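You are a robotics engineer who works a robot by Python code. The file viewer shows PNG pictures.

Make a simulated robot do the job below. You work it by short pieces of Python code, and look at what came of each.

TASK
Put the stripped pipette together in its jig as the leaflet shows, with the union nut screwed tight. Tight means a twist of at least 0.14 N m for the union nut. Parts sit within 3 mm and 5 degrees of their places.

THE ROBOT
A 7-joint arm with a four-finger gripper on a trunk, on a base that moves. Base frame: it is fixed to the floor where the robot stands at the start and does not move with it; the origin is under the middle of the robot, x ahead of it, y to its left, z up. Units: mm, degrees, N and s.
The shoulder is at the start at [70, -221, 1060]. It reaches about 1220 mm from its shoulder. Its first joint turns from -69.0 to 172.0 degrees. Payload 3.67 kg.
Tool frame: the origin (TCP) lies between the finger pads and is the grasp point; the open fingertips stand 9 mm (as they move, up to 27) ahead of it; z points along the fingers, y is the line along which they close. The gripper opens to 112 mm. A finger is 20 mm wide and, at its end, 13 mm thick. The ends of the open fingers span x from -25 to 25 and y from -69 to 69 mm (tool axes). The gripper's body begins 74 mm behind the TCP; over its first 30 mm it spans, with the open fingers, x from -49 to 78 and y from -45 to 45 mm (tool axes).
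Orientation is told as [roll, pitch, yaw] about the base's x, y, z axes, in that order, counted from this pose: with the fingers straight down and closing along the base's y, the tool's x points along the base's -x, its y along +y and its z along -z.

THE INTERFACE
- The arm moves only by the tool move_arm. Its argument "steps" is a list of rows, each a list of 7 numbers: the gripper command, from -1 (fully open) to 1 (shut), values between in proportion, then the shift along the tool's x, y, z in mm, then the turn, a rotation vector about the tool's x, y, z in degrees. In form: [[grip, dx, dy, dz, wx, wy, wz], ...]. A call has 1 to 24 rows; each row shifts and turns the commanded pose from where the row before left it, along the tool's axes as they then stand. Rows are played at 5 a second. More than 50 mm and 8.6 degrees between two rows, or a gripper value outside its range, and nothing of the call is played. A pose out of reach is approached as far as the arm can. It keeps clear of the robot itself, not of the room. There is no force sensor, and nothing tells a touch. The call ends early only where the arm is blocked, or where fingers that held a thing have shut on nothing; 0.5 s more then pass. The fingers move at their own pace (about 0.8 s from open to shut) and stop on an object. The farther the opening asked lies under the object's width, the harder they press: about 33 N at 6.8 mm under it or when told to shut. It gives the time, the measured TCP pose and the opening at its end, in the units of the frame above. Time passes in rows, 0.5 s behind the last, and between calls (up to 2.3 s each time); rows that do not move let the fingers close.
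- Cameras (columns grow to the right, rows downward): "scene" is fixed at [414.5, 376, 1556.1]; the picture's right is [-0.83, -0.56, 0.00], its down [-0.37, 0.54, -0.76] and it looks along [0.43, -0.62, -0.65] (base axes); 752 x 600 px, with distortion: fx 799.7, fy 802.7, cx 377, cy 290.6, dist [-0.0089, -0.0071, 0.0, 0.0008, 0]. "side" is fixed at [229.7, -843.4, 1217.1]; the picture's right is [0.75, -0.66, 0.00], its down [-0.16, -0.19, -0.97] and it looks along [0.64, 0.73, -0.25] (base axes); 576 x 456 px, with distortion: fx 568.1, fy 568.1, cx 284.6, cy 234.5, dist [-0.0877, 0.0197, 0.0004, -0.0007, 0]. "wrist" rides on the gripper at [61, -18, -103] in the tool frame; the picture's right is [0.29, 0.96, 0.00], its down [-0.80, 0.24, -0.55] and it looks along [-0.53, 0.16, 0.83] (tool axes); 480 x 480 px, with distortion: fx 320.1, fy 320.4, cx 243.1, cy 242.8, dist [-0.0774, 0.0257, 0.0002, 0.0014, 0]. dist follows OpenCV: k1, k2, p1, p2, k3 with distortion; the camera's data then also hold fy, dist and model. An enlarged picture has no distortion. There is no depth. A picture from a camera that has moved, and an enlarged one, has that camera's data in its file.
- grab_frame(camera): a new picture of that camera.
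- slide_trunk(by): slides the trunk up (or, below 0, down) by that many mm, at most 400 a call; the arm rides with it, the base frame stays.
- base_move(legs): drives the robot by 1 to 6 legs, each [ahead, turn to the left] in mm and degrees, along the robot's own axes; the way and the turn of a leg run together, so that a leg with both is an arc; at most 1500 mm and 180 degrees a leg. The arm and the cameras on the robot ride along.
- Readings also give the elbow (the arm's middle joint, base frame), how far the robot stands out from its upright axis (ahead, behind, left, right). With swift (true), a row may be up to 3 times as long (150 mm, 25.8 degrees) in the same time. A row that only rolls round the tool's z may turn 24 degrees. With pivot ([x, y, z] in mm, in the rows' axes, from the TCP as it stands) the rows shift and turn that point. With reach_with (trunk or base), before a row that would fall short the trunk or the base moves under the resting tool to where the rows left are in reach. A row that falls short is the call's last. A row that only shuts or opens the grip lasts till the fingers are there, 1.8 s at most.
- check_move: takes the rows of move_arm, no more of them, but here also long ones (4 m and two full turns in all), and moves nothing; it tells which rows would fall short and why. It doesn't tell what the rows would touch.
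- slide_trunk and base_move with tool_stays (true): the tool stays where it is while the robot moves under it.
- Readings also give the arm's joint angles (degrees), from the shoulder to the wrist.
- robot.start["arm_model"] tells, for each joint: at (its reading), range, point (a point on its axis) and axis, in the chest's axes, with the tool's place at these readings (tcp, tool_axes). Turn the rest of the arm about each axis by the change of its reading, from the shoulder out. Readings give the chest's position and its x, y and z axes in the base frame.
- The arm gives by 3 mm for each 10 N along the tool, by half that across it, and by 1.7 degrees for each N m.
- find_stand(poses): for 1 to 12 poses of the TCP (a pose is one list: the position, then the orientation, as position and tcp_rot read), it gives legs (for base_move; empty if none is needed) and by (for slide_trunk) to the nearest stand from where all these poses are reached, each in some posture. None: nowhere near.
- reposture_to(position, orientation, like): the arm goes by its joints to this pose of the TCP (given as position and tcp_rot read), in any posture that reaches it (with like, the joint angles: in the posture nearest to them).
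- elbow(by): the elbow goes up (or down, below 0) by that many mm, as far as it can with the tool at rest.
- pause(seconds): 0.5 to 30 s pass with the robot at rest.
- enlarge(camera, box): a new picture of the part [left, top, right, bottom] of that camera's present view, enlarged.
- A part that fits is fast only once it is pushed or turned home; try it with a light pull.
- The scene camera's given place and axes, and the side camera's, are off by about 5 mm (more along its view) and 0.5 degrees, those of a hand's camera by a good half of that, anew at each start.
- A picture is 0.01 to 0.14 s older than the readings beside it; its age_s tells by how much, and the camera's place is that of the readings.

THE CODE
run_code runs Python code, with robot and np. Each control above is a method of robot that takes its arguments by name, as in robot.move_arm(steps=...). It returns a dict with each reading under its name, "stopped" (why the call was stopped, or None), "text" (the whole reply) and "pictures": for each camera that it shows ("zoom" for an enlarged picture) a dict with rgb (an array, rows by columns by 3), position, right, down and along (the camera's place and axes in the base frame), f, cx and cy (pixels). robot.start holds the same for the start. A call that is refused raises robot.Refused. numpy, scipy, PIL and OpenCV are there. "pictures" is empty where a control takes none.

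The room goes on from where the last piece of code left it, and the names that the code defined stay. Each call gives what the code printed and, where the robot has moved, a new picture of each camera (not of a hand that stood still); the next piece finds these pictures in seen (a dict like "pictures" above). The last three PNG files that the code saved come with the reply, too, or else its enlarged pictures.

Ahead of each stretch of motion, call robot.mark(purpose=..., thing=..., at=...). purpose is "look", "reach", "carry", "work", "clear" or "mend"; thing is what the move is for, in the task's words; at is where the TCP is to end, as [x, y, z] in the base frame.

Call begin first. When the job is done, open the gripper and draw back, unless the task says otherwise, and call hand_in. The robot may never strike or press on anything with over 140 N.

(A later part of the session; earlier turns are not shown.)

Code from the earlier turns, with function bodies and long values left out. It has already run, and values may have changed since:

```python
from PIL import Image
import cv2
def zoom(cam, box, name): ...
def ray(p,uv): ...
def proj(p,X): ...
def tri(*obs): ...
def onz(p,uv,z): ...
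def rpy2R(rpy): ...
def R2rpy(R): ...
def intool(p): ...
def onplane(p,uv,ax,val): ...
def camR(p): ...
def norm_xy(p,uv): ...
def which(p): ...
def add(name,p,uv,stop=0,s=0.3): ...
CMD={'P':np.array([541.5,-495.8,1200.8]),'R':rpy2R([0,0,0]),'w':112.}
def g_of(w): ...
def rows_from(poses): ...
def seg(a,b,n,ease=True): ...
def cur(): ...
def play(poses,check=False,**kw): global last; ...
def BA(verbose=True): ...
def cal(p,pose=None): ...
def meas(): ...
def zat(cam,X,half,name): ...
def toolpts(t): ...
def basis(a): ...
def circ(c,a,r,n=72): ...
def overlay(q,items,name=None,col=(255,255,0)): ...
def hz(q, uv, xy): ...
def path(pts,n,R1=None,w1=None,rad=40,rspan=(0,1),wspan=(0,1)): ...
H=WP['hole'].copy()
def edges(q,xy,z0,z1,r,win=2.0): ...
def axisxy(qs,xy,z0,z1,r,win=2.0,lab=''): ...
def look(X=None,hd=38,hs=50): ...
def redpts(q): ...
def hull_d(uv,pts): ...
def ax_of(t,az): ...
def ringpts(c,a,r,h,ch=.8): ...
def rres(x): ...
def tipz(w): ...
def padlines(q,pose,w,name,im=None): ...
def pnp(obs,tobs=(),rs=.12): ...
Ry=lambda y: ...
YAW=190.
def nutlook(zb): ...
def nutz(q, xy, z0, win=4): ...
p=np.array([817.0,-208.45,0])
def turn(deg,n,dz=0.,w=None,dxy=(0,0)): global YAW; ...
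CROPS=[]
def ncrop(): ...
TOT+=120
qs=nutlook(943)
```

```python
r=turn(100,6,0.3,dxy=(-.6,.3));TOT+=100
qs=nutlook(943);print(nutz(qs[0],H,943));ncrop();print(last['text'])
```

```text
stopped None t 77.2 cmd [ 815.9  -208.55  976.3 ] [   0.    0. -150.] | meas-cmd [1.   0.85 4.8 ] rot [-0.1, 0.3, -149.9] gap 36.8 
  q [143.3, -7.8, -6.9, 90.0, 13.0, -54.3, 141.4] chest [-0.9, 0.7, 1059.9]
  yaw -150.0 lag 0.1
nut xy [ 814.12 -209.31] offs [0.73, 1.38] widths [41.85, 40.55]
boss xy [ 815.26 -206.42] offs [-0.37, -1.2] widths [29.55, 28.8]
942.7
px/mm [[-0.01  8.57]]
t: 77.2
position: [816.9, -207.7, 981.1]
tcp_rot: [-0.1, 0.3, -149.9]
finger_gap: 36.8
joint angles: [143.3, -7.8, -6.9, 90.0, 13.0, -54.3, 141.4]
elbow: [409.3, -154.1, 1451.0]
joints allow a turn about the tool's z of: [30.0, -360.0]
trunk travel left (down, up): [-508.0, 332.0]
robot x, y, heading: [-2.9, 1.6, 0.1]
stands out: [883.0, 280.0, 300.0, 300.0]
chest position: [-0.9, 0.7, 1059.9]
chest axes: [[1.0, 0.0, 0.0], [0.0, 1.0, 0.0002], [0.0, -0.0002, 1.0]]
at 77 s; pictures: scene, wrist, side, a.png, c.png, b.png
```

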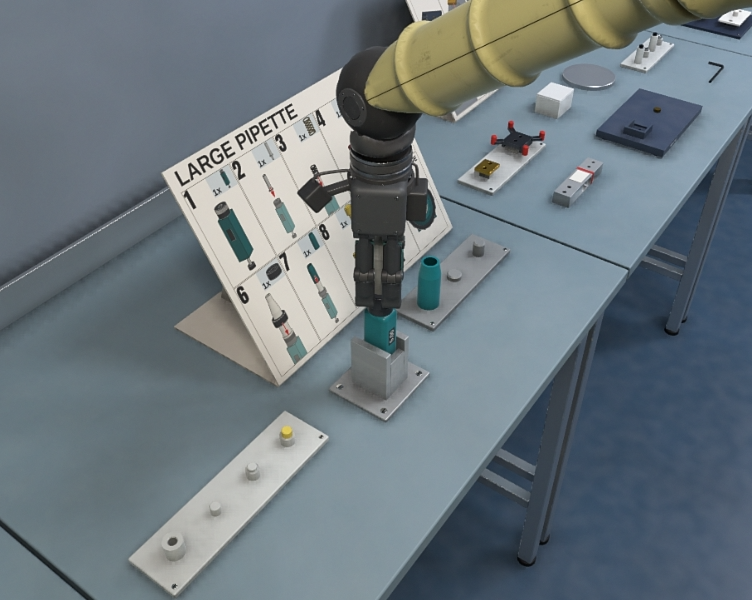

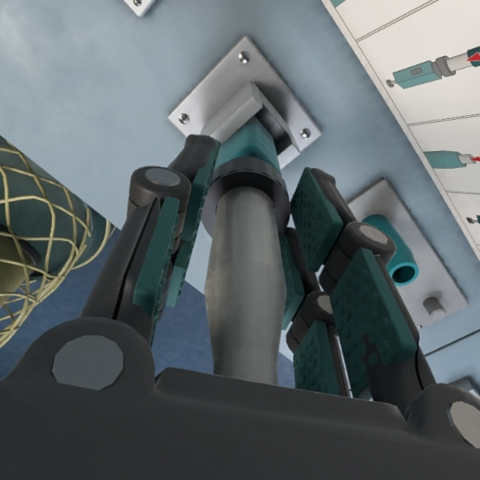

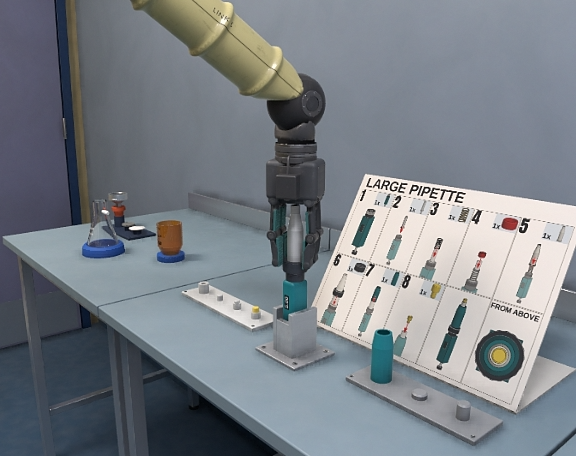

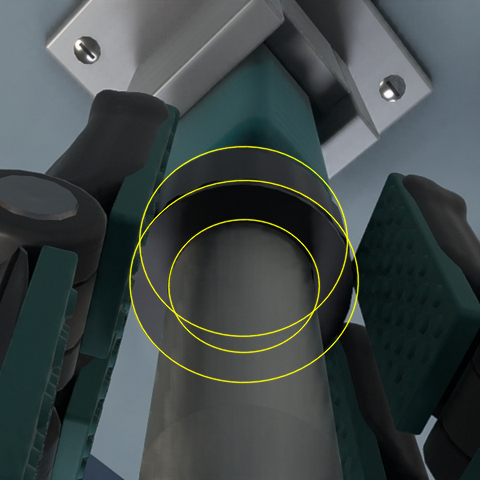

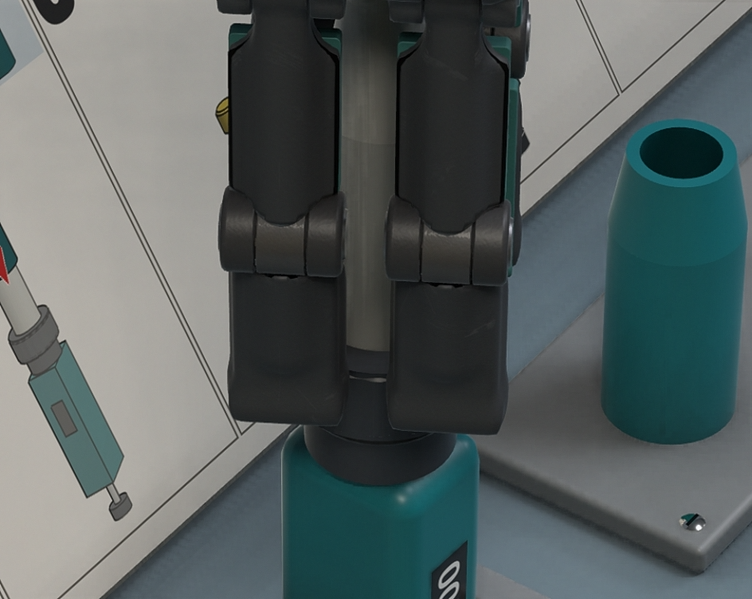

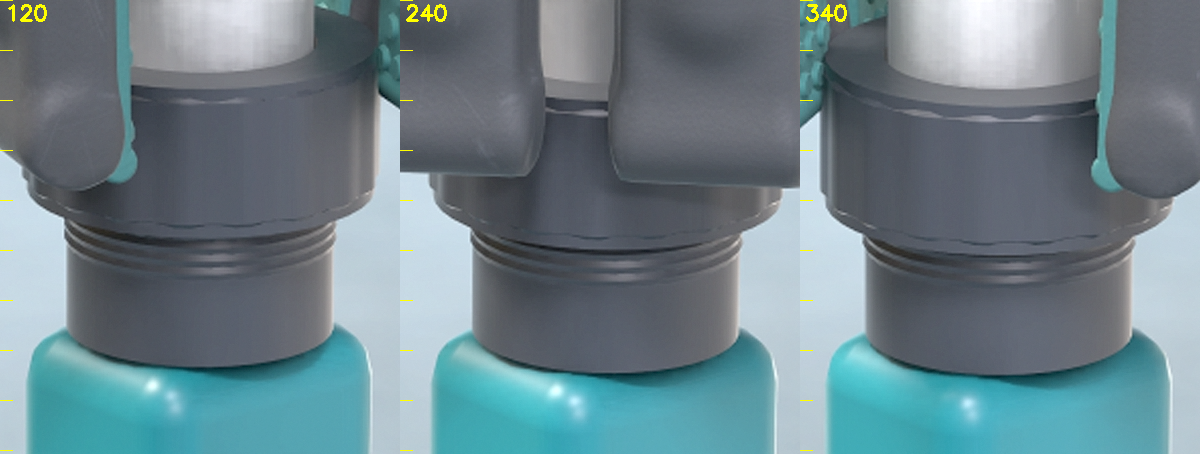

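```python
def rewind(deg,z,xy,w=35.):
    global YAW
    p=CMD['P'].copy();p1=np.array([p[0],p[1],z]);p2=np.array([xy[0],xy[1],z]);n=int(np.ceil(deg/23.5))
    ps=[(p1,Ry(YAW),CMD['w']),(p1,Ry(YAW),52.)]+[(p1+(p2-p1)*i/n,Ry(YAW+deg*i/n),52.) for i in range(1,n+1)]
    r=play(ps);YAW+=deg
robot.mark(purpose='work',thing='union nut',at=[817,-208.3,978.2])
rewind(345,978.2,(817.0,-208.3))
qs=nutlook(942.5);print(nutz(qs[0],H,943));ncrop();print(last['text'])
```

```text
stopped None t 81.3 cmd [ 817.  -208.3  978.2] [   0.    0. -165.] | meas-cmd [1.8 1.4 2.8] rot [0.1, 0.1, -164.8] gap 51.4 
  q [122.8, 36.2, 56.3, 89.7, -63.6, -78.6, -152.2] chest [1.3, -1.1, 1060.6]
nut xy [ 815.3  -207.45] offs [0.35, -0.65] widths [40.4, 40.8]
boss xy [ 815.07 -206.97] offs [-0.15, -0.72] widths [29.6, 31.25]
942.9
px/mm [[-0.01  8.57]]
t: 81.3
position: [818.8, -206.9, 981.0]
tcp_rot: [0.1, 0.1, -164.8]
finger_gap: 51.4
joint angles: [122.8, 36.2, 56.3, 89.7, -63.6, -78.6, -152.2]
elbow: [451.1, -505.0, 1282.8]
joints allow a turn about the tool's z of: [360.0, -20.0]
trunk travel left (down, up): [-508.0, 332.0]
robot x, y, heading: [-2.9, 1.6, 0.1]
stands out: [898.0, 280.0, 300.0, 604.0]
chest position: [1.3, -1.1, 1060.6]
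chest axes: [[1.0, 0.0, -0.0005], [0.0, 1.0, 0.0008], [0.0005, -0.0008, 1.0]]
at 81 s; pictures: scene, wrist, side, a.png, c.png, b.png
```

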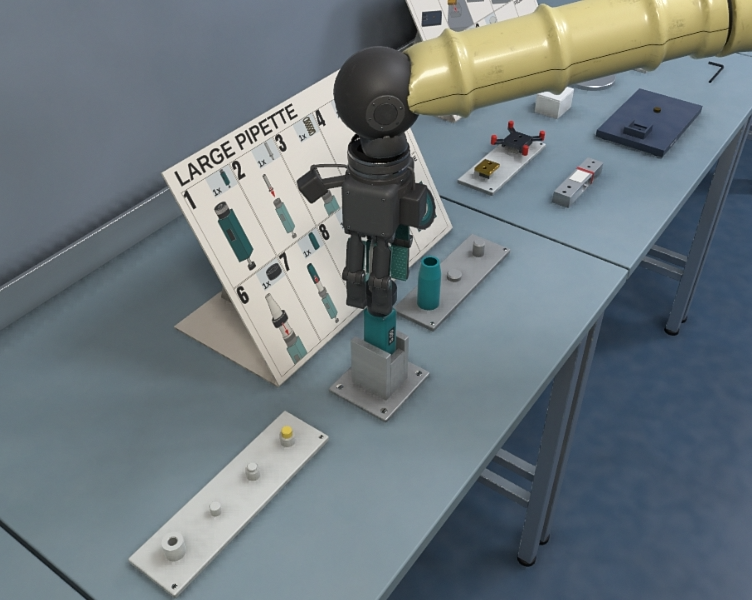

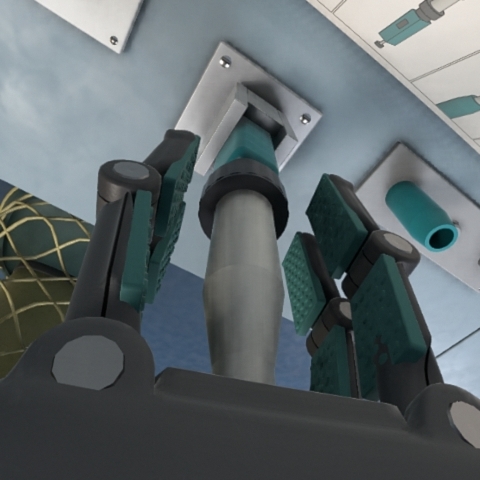

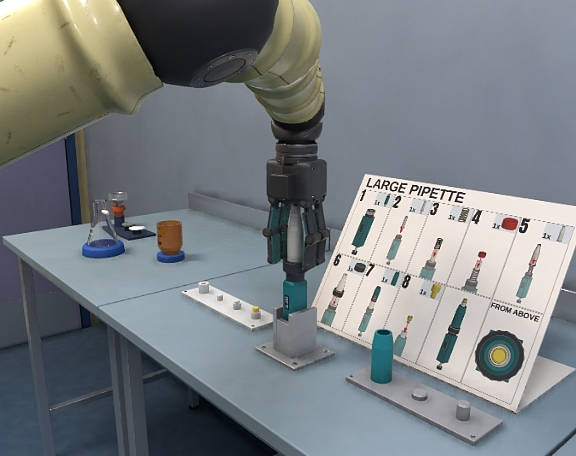

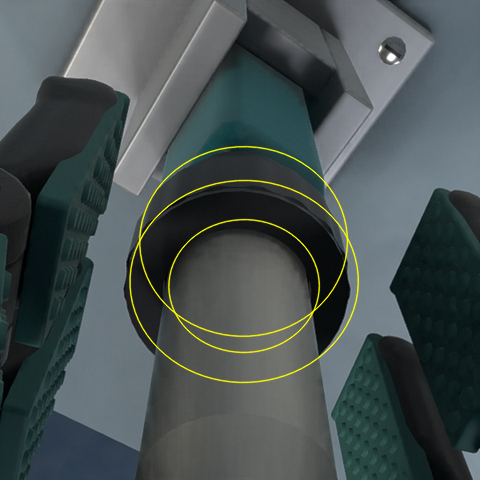

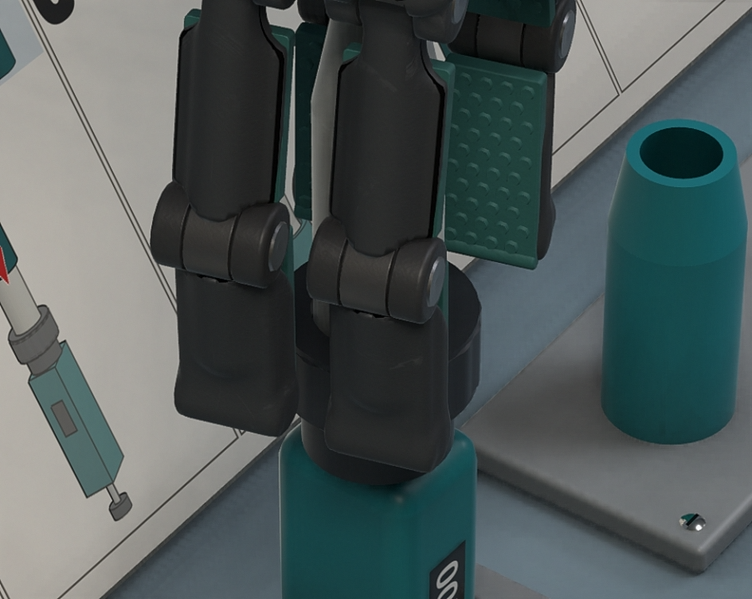

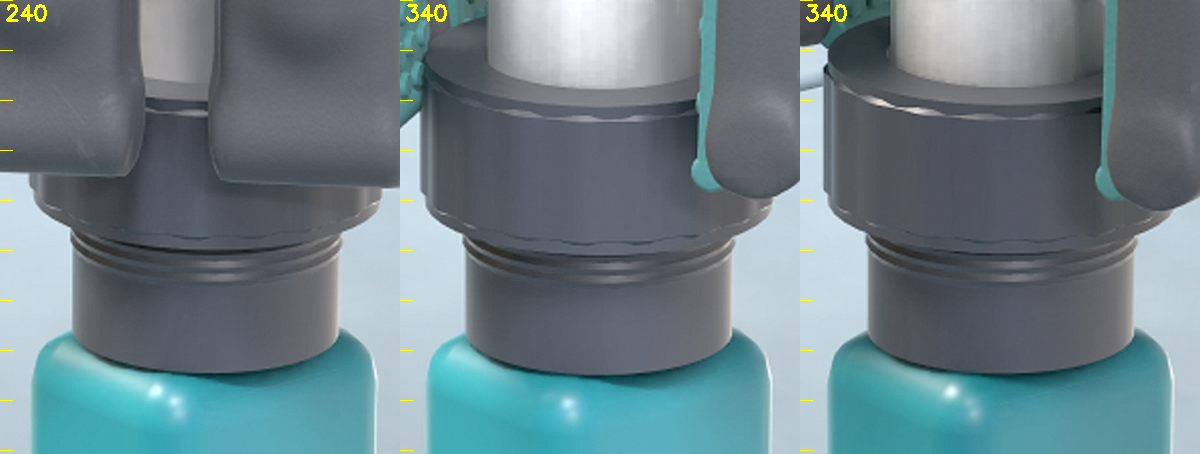

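```python
def regrip(d=(0,0,0),w=35.):
    p=CMD['P']+CMD['R']@np.array(d,float);return play([(p,CMD['R'],42.),(p,CMD['R'],w),(p,CMD['R'],w)])
regrip((-.6,-.8,0))
r=turn(150,8,0.7,dxy=(-.3,0));TOT+=150
qs=nutlook(942);print(nutz(qs[0],H,942));ncrop();
```

```text
stopped None t 82.0 cmd [ 816.21 -207.68  978.2 ] [   0.    0. -165.] | meas-cmd [-0.51  1.28  2.7 ] rot [0.1, 0.1, -164.9] gap 37.8 
  q [123.0, 36.3, 56.2, 90.0, -63.6, -78.5, -152.0] chest [1.0, -0.8, 1060.5]
stopped None t 84.2 cmd [ 815.91 -207.68  977.5 ] [ 0.  0. 45.] | meas-cmd [0.79 0.98 3.8 ] rot [0.0, 0.0, 45.1] gap 37.8 
  q [135.6, 25.3, 32.8, 90.0, -44.5, -64.9, -12.4] chest [1.0, -1.0, 1060.6]
  yaw 45.0 lag 0.1
nut xy [ 814.71 -206.1 ] offs [-1.0, -0.92] widths [37.7, 41.25]
boss xy [ 814.79 -206.97] offs [-0.35, -0.5] widths [29.5, 33.0]
942.7
px/mm [[-0.01  8.57]]
at 84 s; pictures: scene, wrist, side, a.png, c.png, b.png
```

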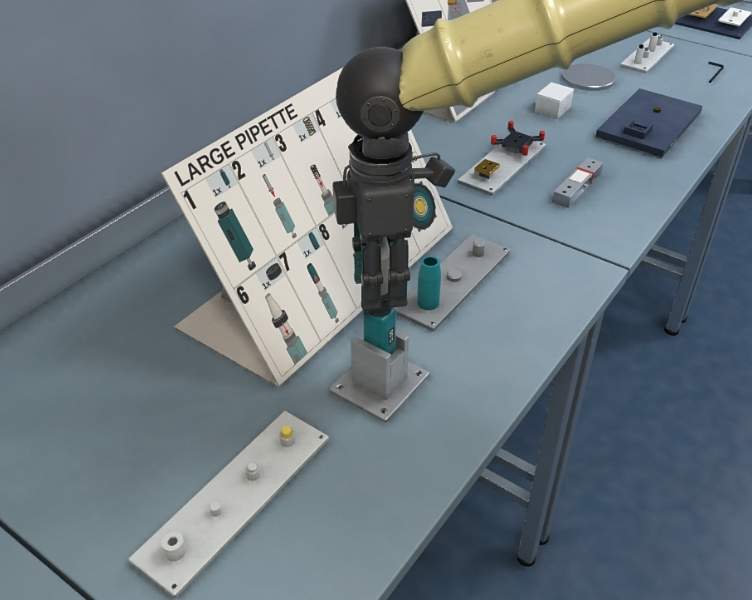

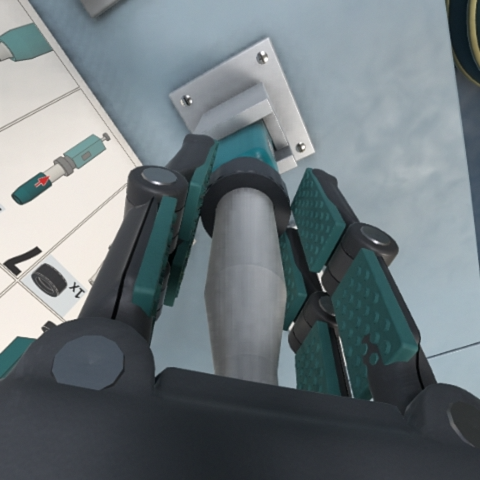

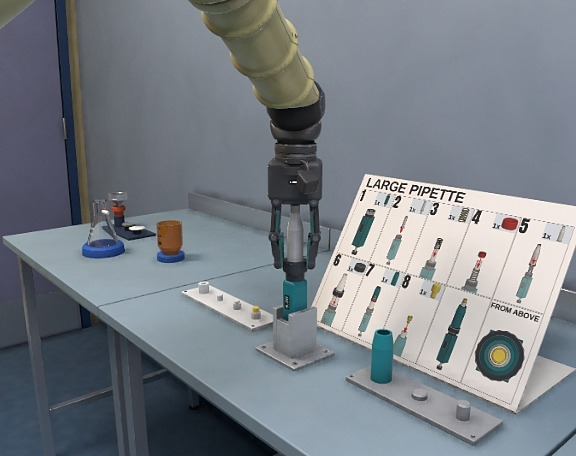

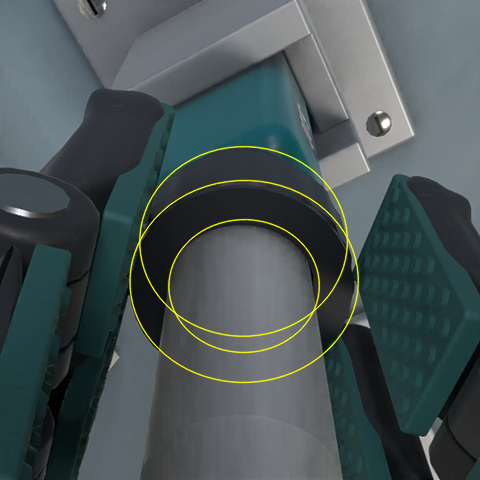

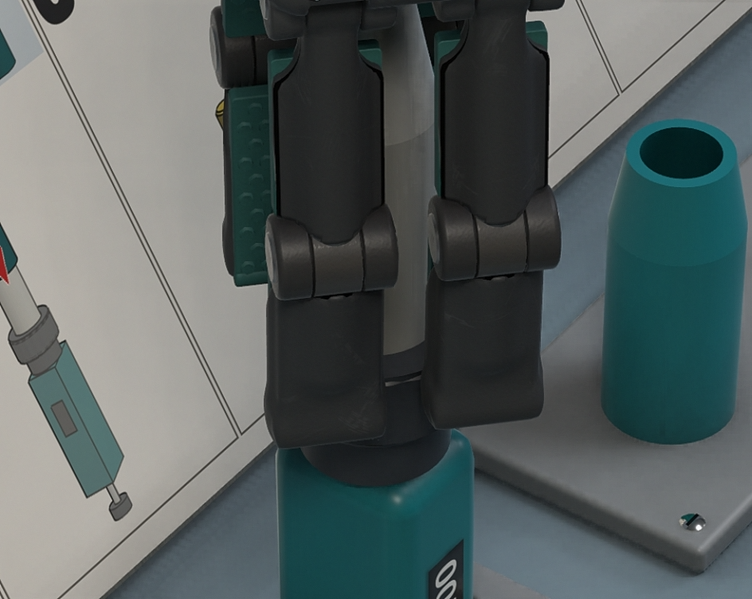

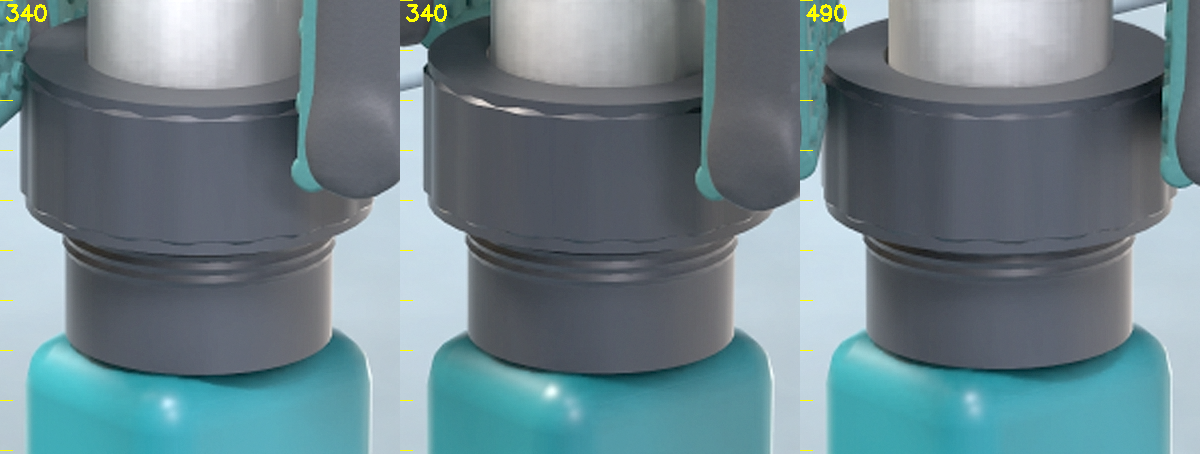

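```python
r=turn(100,6,0.5,dxy=(-.2,-.3));TOT+=100
ncrop()
if abs((r['tcp_rot'][2]-YAW+180)%360-180)<0.45:
    r=turn(100,6,0.4,dxy=(-.2,-.2));TOT+=100
qs=nutlook(941.5);print(nutz(qs[0],H,942));ncrop();
```

```text
stopped None t 85.9 cmd [ 815.71 -207.98  977.  ] [  0.   0. -55.] | meas-cmd [0.69 2.98 2.  ] rot [-0.1, 0.0, -55.4] gap 37.8 
  q [142.1, 10.0, 12.7, 89.7, -18.9, -55.7, 70.5] chest [0.9, -0.6, 1061.0]
  yaw -55.0 lag -0.4
px/mm [[-0.01  8.57]]
stopped None t 87.5 cmd [ 815.51 -208.18  976.6 ] [   0.    0. -155.] | meas-cmd [0.49 3.08 2.  ] rot [0.0, 0.0, -155.3] gap 37.8 
  q [143.1, -8.1, -7.1, 89.9, 13.3, -54.4, 146.5] chest [0.1, -0.2, 1058.9]
  yaw -155.0 lag -0.3
nut xy [ 814.49 -208.04] offs [0.15, 0.35] widths [41.7, 40.2]
boss xy [ 815.06 -205.98] offs [-0.82, -1.27] widths [29.55, 28.55]
940.8
px/mm [[-0.01  8.57]]
at 87 s; pictures: scene, wrist, side, a.png, c.png, b.png
```

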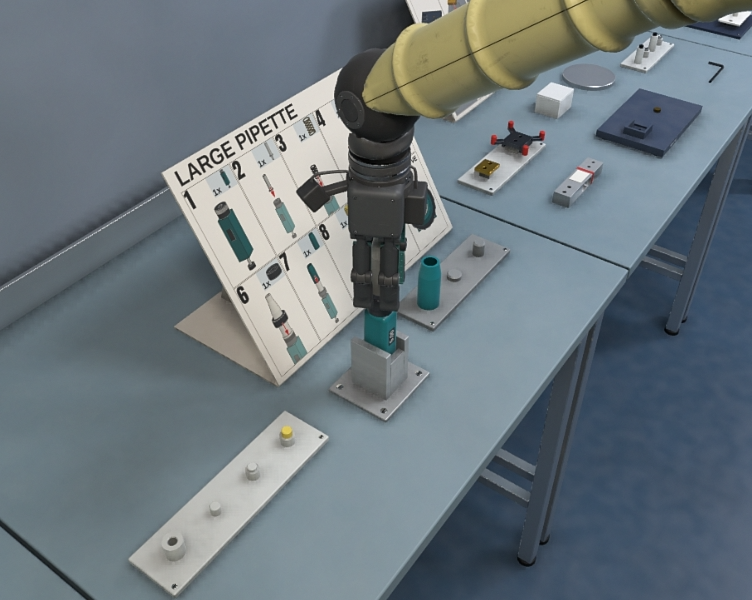

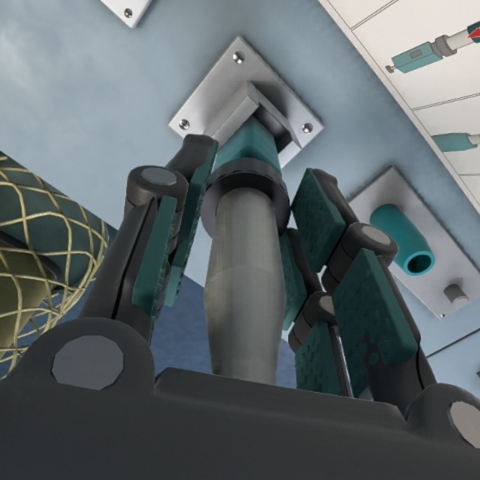

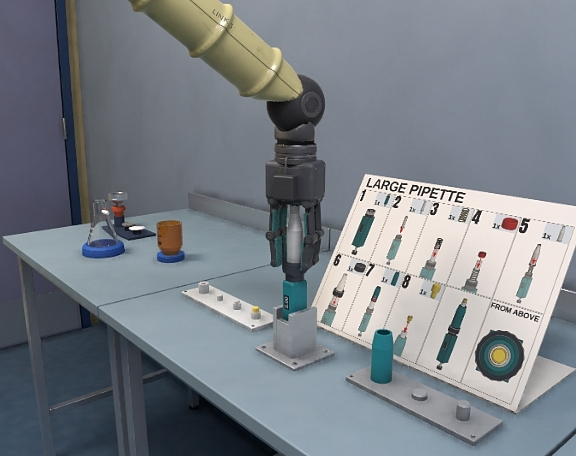

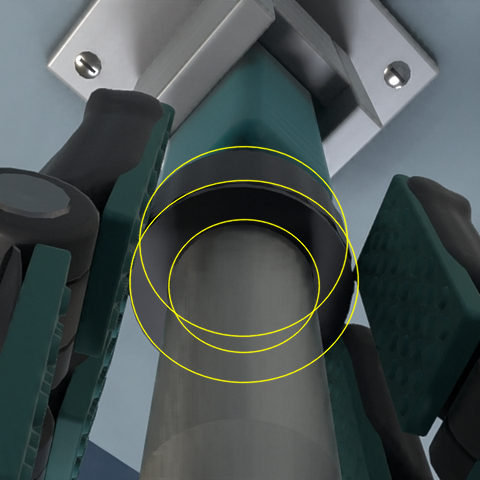

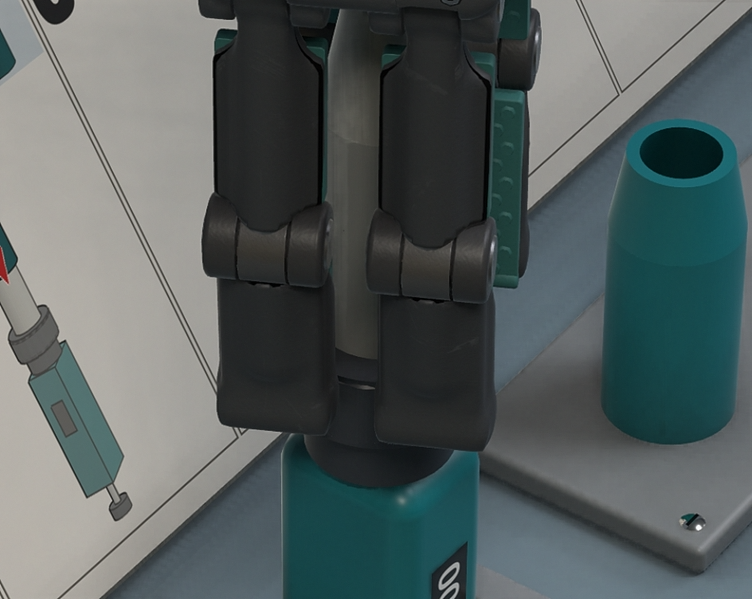

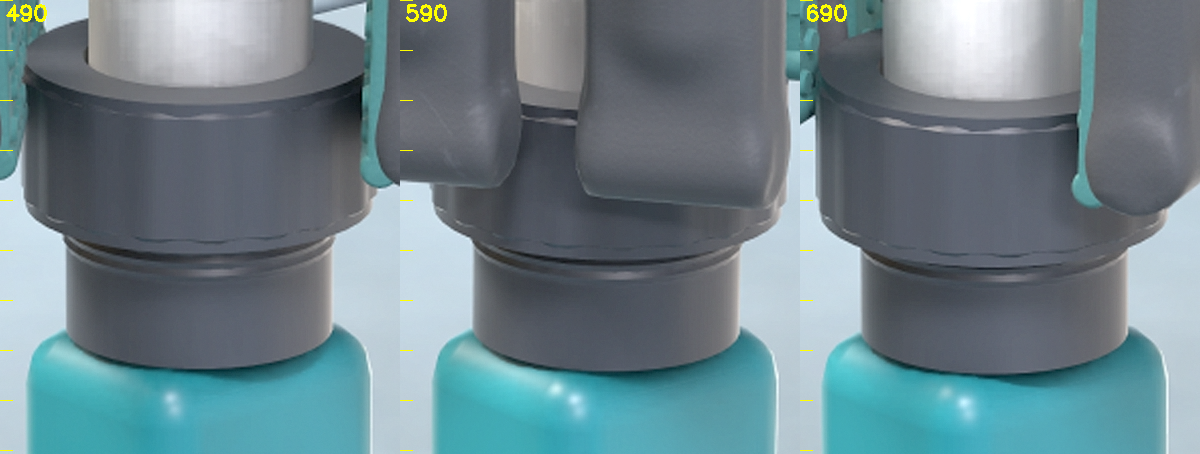

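```python
robot.mark(purpose='work',thing='union nut',at=[816.4,-208.1,976])
rewind(350,976.6,(816.5,-208.1))
regrip()
lag=lambda: (last['tcp_rot'][2]-YAW+180)%360-180
print('lag0',lag())
r=turn(75,5,0.4,dxy=(-.2,0));TOT+=75;ncrop()
if lag()<0.45:
    r=turn(75,5,0.4,dxy=(-.3,-.1));TOT+=75
qs=nutlook(940.5);print(nutz(qs[0],H,941));ncrop();
zat('side',H+[0,0,85],38,'c.png');
```

```text
stopped None t 91.5 cmd [ 816.5 -208.1  976.6] [   0.    0. -165.] | meas-cmd [2.4 2.2 1.3] rot [0.1, 0.1, -164.9] gap 52.6 
  q [122.7, 36.3, 56.3, 90.0, -63.9, -78.3, -151.9] chest [0.4, -0.7, 1061.8]
stopped None t 92.4 cmd [ 816.5 -208.1  976.6] [   0.    0. -165.] | meas-cmd [1.8 2.  1.8] rot [0.1, 0.1, -164.9] gap 37.1 
  q [122.7, 36.4, 56.3, 89.9, -63.8, -78.3, -151.9] chest [0.4, -1.0, 1061.8]
lag0 0.10000000000002274
stopped None t 93.8 cmd [ 816.3 -208.1  976.2] [  0.   0. 120.] | meas-cmd [1.7 2.2 1.7] rot [0.0, -0.1, 119.8] gap 36.3 
  q [128.6, 32.4, 46.1, 89.8, -56.3, -72.4, -80.4] chest [0.3, -0.7, 1061.5]
  yaw 120.0 lag -0.2
px/mm [[-0.01  8.57]]
stopped None t 95.4 cmd [ 816.  -208.2  975.8] [ 0.  0. 45.] | meas-cmd [0.6 1.  2. ] rot [0.0, -0.2, 45.1] gap 36.3 
  q [135.2, 25.6, 33.3, 90.0, -45.2, -65.0, -12.0] chest [0.6, -0.6, 1061.1]
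  yaw 45.0 lag 0.1
nut xy [ 813.66 -207.44] offs [-0.87, 0.7] widths [37.25, 41.8]
boss xy [ 815.05 -207.36] offs [0.1, -0.5] widths [29.6, 28.6]
941.45
px/mm [[-0.01  8.57]]
at 95 s; pictures: scene, wrist, side, a.png, b.png, c.png
```

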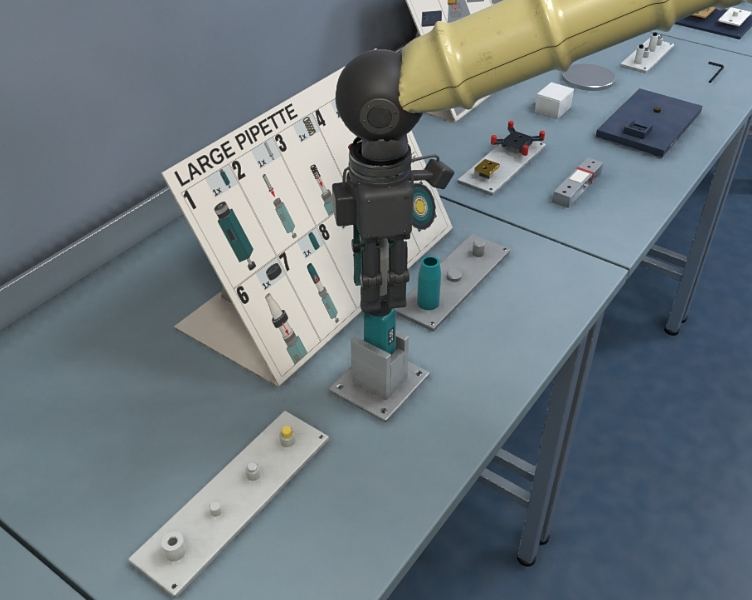

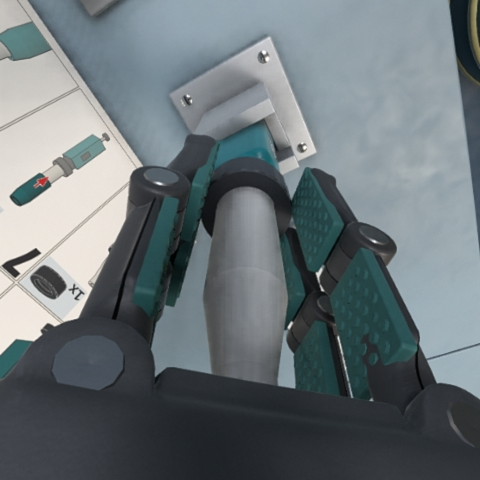

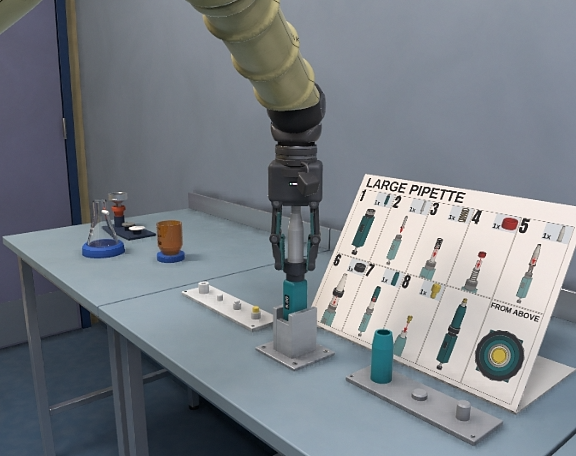

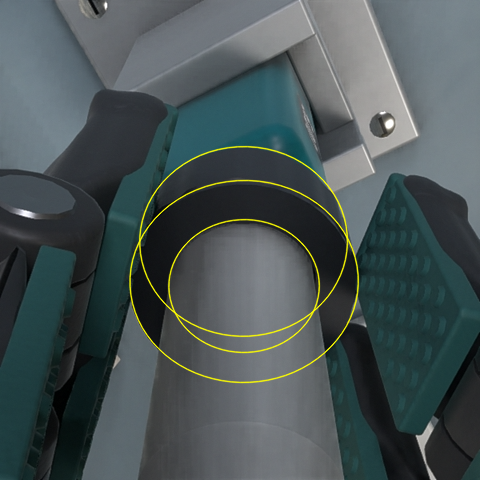

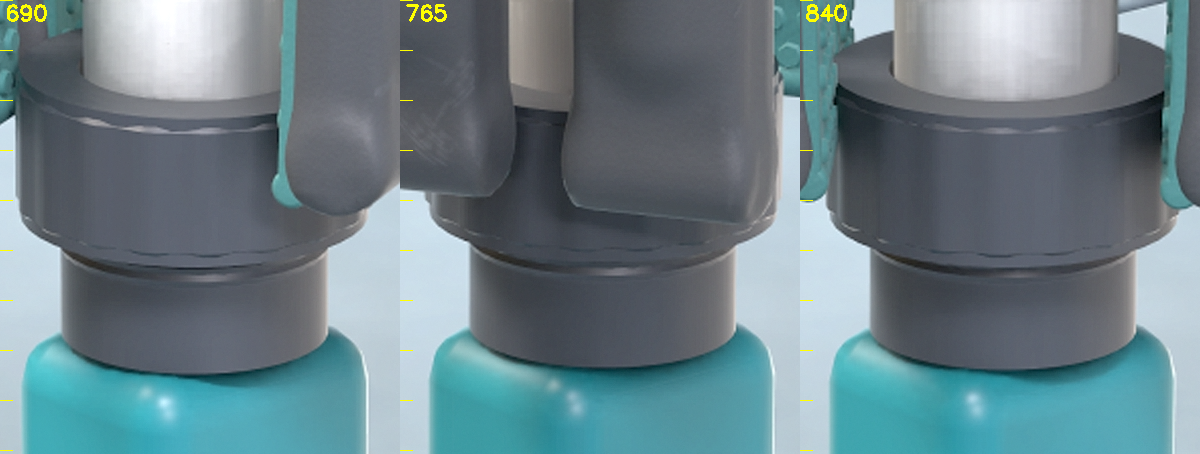

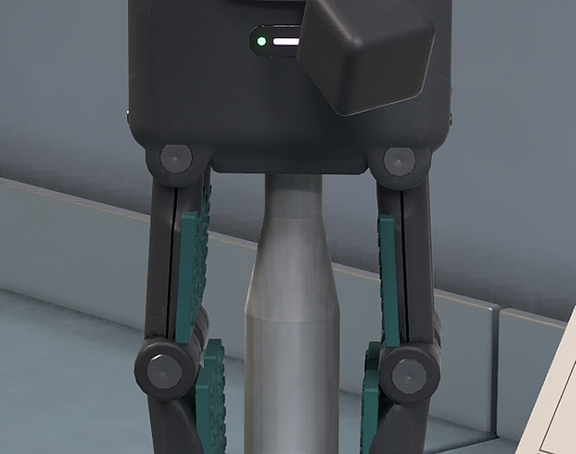

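```python
STR=[]
def strip(lab):
    ims=[robot.enlarge(camera='side',box=[275,256,315,288])['pictures']['zoom'] for _ in range(3)]
    im=np.mean([i['rgb'] for i in ims],0)[95:420,90:490]
    im=np.ascontiguousarray(np.clip(255*(im/110)**1.0,0,255).astype(np.uint8));cv2.putText(im,lab,(5,320),0,.6,(255,255,0),2)
    STR.append(im);Image.fromarray(np.vstack(STR[-3:])).save('b.png')
strip('before')
p=CMD['P'].copy()
r=play([(p,CMD['R'],30.)]);print('lag',lag());strip('squeezed')
r=turn(3,2);strip('+3')
```

```text
stopped None t 96.4 cmd [ 816.  -208.2  975.8] [ 0.  0. 45.] | meas-cmd [1.4 2.  1.6] rot [0.0, -0.1, 45.1] gap 36.3 
  q [135.1, 25.5, 33.3, 89.9, -45.1, -65.0, -12.1] chest [0.4, -0.3, 1061.2]
lag 0.09999999999999432
stopped None t 97.2 cmd [ 816.  -208.2  975.8] [ 0.  0. 42.] | meas-cmd [1.3 2.3 1.6] rot [-0.1, -0.1, 42.3] gap 36.3 
  q [135.4, 25.1, 32.6, 89.9, -44.5, -64.7, -9.6] chest [0.5, -0.4, 1061.2]
  yaw 42.0 lag 0.3
at 97 s; pictures: scene, wrist, side, b.png
```

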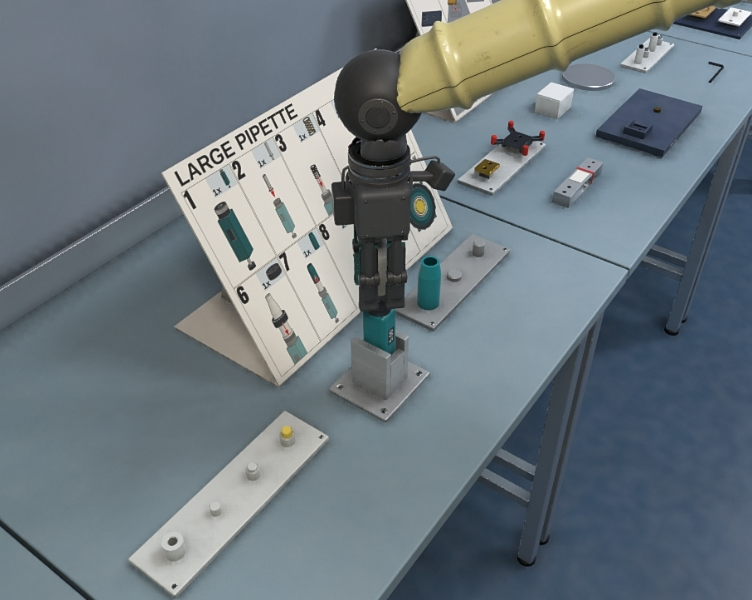

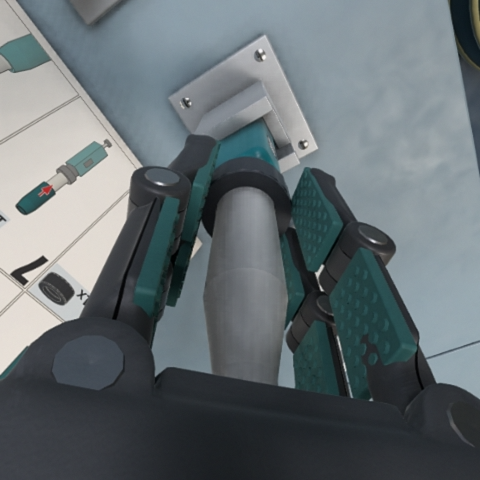

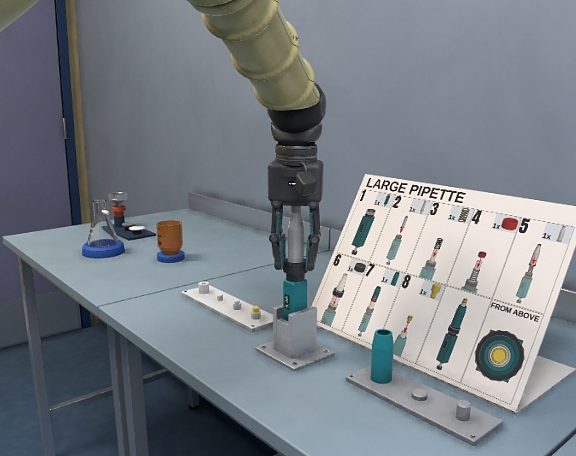

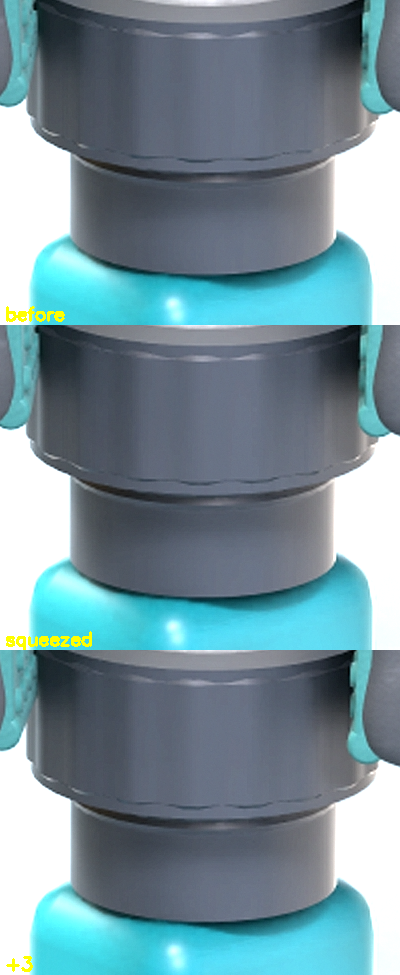

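```python
def kshift(a,b):
    def hp(im):
        g=im.astype(np.float32).mean(2);return g-cv2.GaussianBlur(g,(1,0),sigmaX=0.01,sigmaY=2.5)
    A,B=hp(a),hp(b);out=[]
    for (y0,y1,x0,x1) in((148,167,140,270),(15,42,140,270)):
        m=cv2.matchTemplate(B[y0-6:y1+6,x0-24:x1+24],A[y0:y1,x0:x1],cv2.TM_CCOEFF_NORMED);_,v,_,l=cv2.minMaxLoc(m);out.append((l[0]-24,l[1]-6,round(v,2)))
    return out
r=turn(6,3);strip('+9')
for i in range(1,len(STR)): print(kshift(STR[i-1],STR[i]))
Image.fromarray(np.vstack([cv2.resize(s[125:190,20:390],None,fx=2.5,fy=2.5,interpolation=cv2.INTER_CUBIC) for s in STR[-5:]])).save('a.png')
```

```text
stopped None t 98.1 cmd [ 816.  -208.2  975.8] [ 0.  0. 36.] | meas-cmd [1.6 2.2 1.5] rot [-0.1, 0.1, 36.0] gap 36.3 
  q [136.0, 24.2, 31.3, 89.8, -43.1, -64.0, -4.3] chest [0.3, -0.3, 1061.2]
  yaw 36.0 lag 0.0
[(0, -2, 0.85), (0, -2, 0.89)]
[(-5, -1, 0.66), (-4, -1, 0.77)]
[(-13, 0, 0.59), (-10, 0, 0.79)]
at 98 s; pictures: scene, wrist, side, b.png, a.png
```

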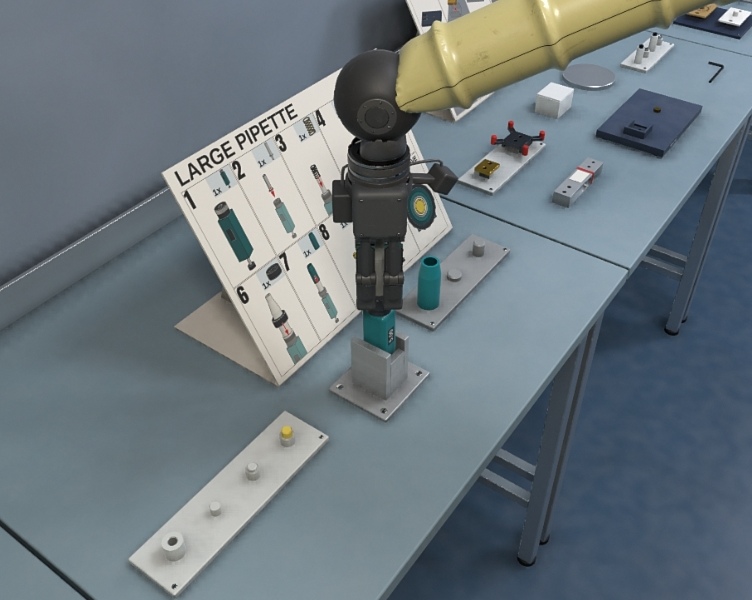

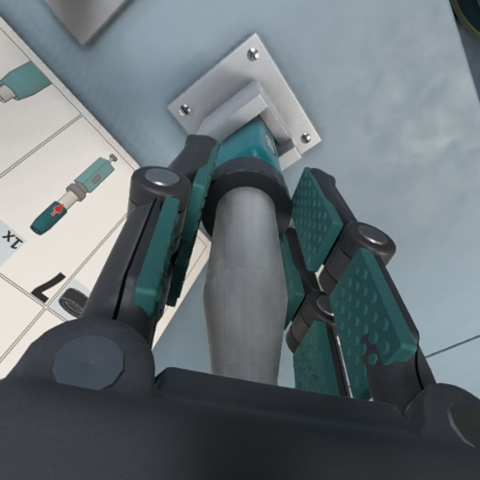

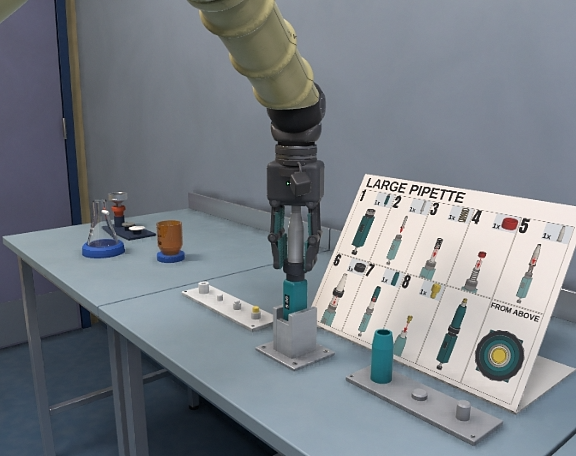

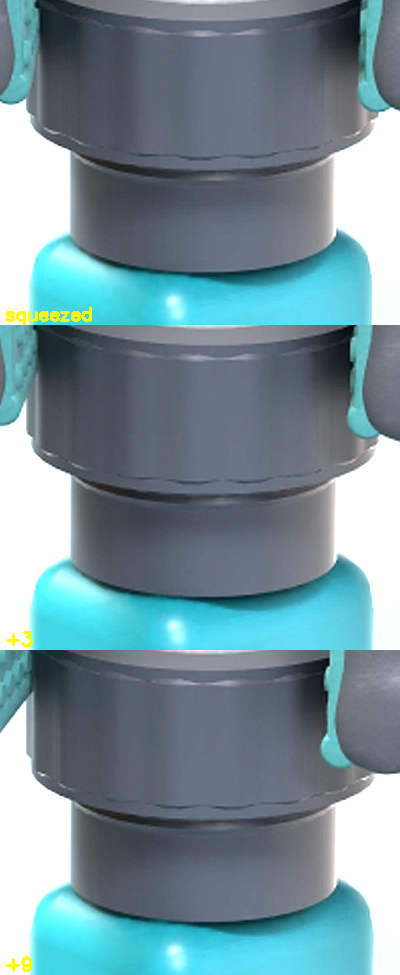

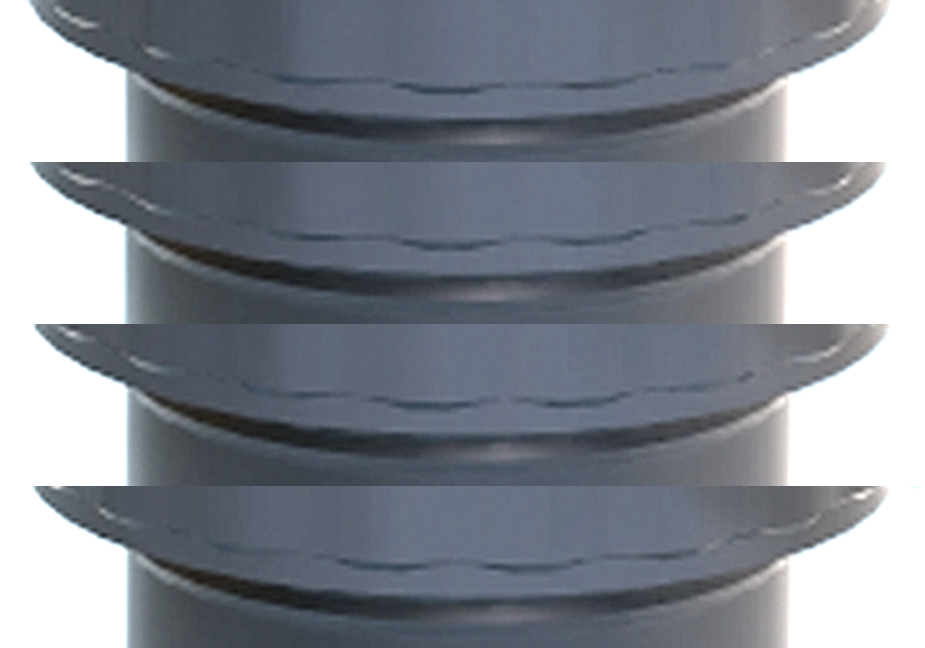

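```python
WS=[]
def wstrip(lab):
    ims=[robot.enlarge(camera='wrist',box=[200,140,292,232])['pictures']['zoom'] for _ in range(3)]
    g=np.mean([i['rgb'] for i in ims],0).mean(2).astype(np.float32)[70:300]
    g=np.log(g+5);g=g-cv2.GaussianBlur(g,(0,0),10)
    im=cv2.cvtColor(np.clip(128+g*600,0,255).astype(np.uint8),cv2.COLOR_GRAY2RGB);cv2.putText(im,lab,(200,215),0,.7,(255,255,0),2)
    WS.append(im);Image.fromarray(np.vstack(WS[-4:])).save('a.png')
TOT+=9;wstrip(str(TOT))
r=turn(45,3,0.2,w=34.);TOT+=45;wstrip(str(TOT));ncrop()
if lag()<0.5:
    r=turn(45,3,0.2,w=34.);TOT+=45;wstrip(str(TOT));ncrop()
```

```text
stopped None t 99.0 cmd [ 816.  -208.2  975.6] [ 0.  0. -9.] | meas-cmd [1.6 2.4 1.4] rot [-0.1, -0.1, -9.1] gap 36.3 
  q [139.3, 18.2, 22.8, 89.8, -33.3, -59.5, 34.4] chest [-0.1, -0.8, 1060.5]
  yaw -9.0 lag -0.1
px/mm [[-0.01  8.57]]
stopped None t 100.0 cmd [ 816.  -208.2  975.4] [  0.   0. -54.] | meas-cmd [2.2 2.9 1.9] rot [0.0, 0.3, -54.1] gap 36.3 
  q [141.8, 11.1, 13.9, 89.8, -20.6, -55.8, 70.5] chest [1.8, 0.2, 1060.9]
  yaw -54.0 lag -0.1
px/mm [[-0.01  8.57]]
at 100 s; pictures: scene, wrist, side, a.png, b.png
```

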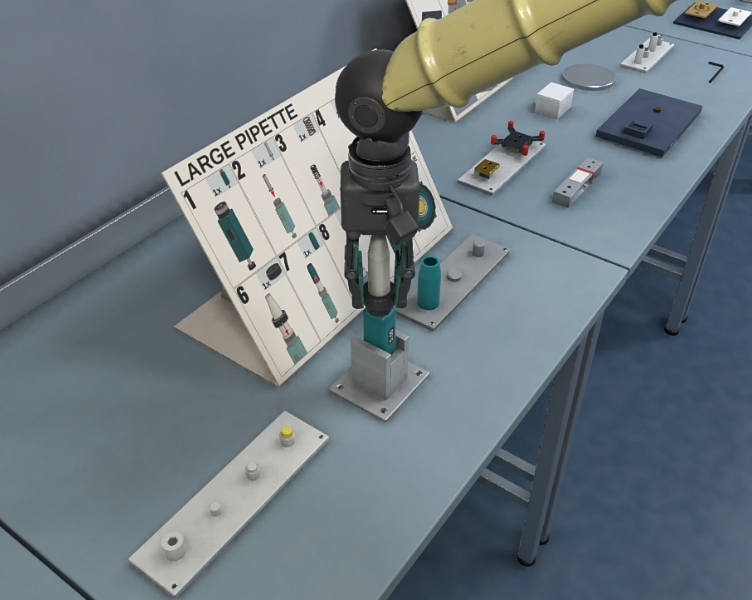

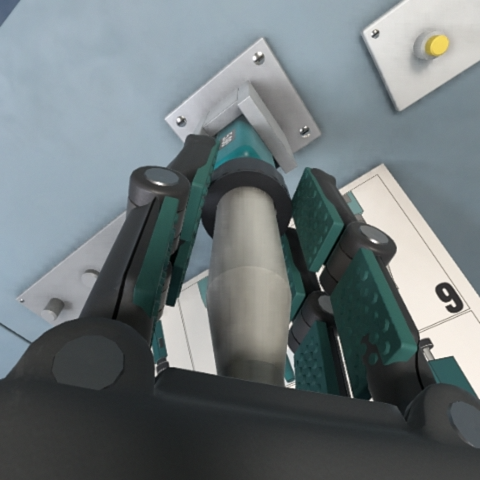

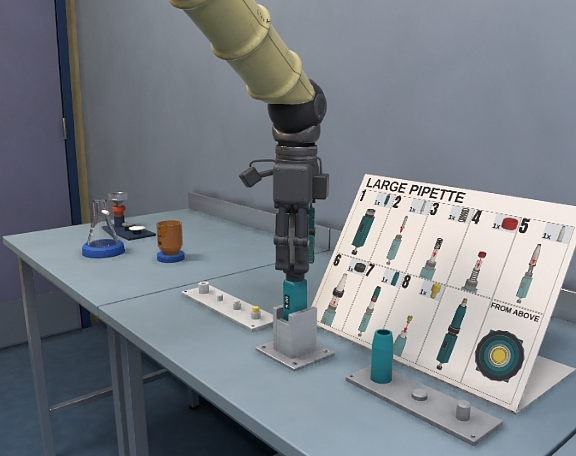

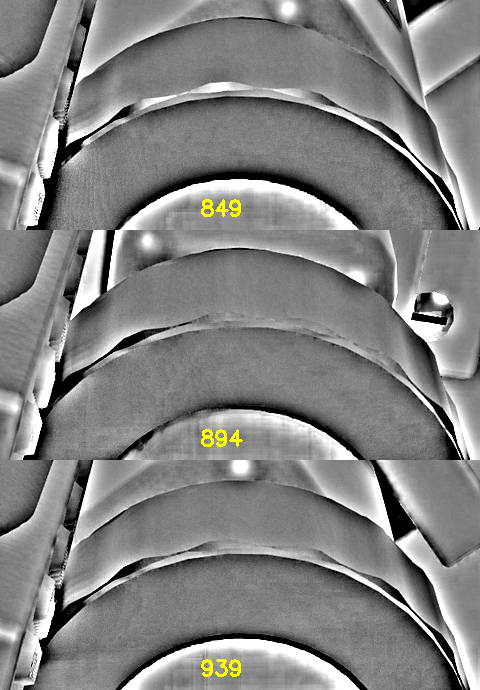

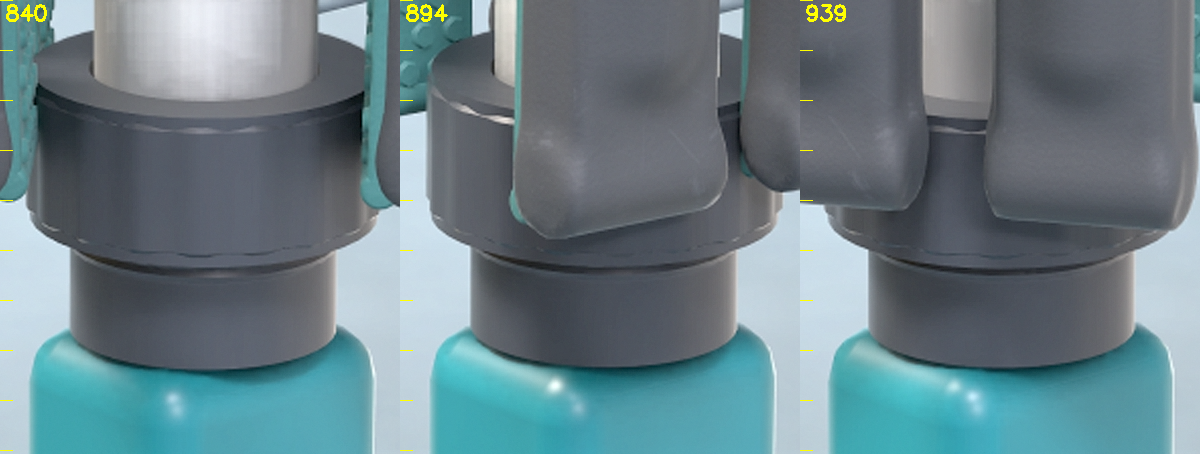

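```python
r=turn(45,3,0.15,w=34.,dxy=(-.3,-.3));TOT+=45;wstrip(str(TOT));ncrop()
if lag()<0.4:
    r=turn(45,3,0.15,w=34.,dxy=(-.2,-.2));TOT+=45;wstrip(str(TOT));ncrop()
```

```text
stopped None t 101.1 cmd [ 815.7  -208.5   975.25] [  0.   0. -99.] | meas-cmd [1.9  2.4  2.15] rot [0.0, 0.3, -99.4] gap 36.3 
  q [143.1, 2.6, 4.4, 89.9, -5.6, -53.5, 104.6] chest [0.3, -0.9, 1060.4]
  yaw -99.0 lag -0.4
px/mm [[-0.01  8.57]]
stopped None t 102.2 cmd [ 815.5 -208.7  975.1] [   0.    0. -144.] | meas-cmd [ 1.3  1.7 -0.2] rot [-0.2, 0.1, -144.0] gap 36.3 
  q [143.1, -5.7, -4.6, 89.9, 9.4, -53.8, 138.3] chest [0.4, -0.8, 1060.0]
  yaw -144.0 lag 0.0
px/mm [[-0.01  8.57]]
at 102 s; pictures: scene, wrist, side, a.png, b.png
```

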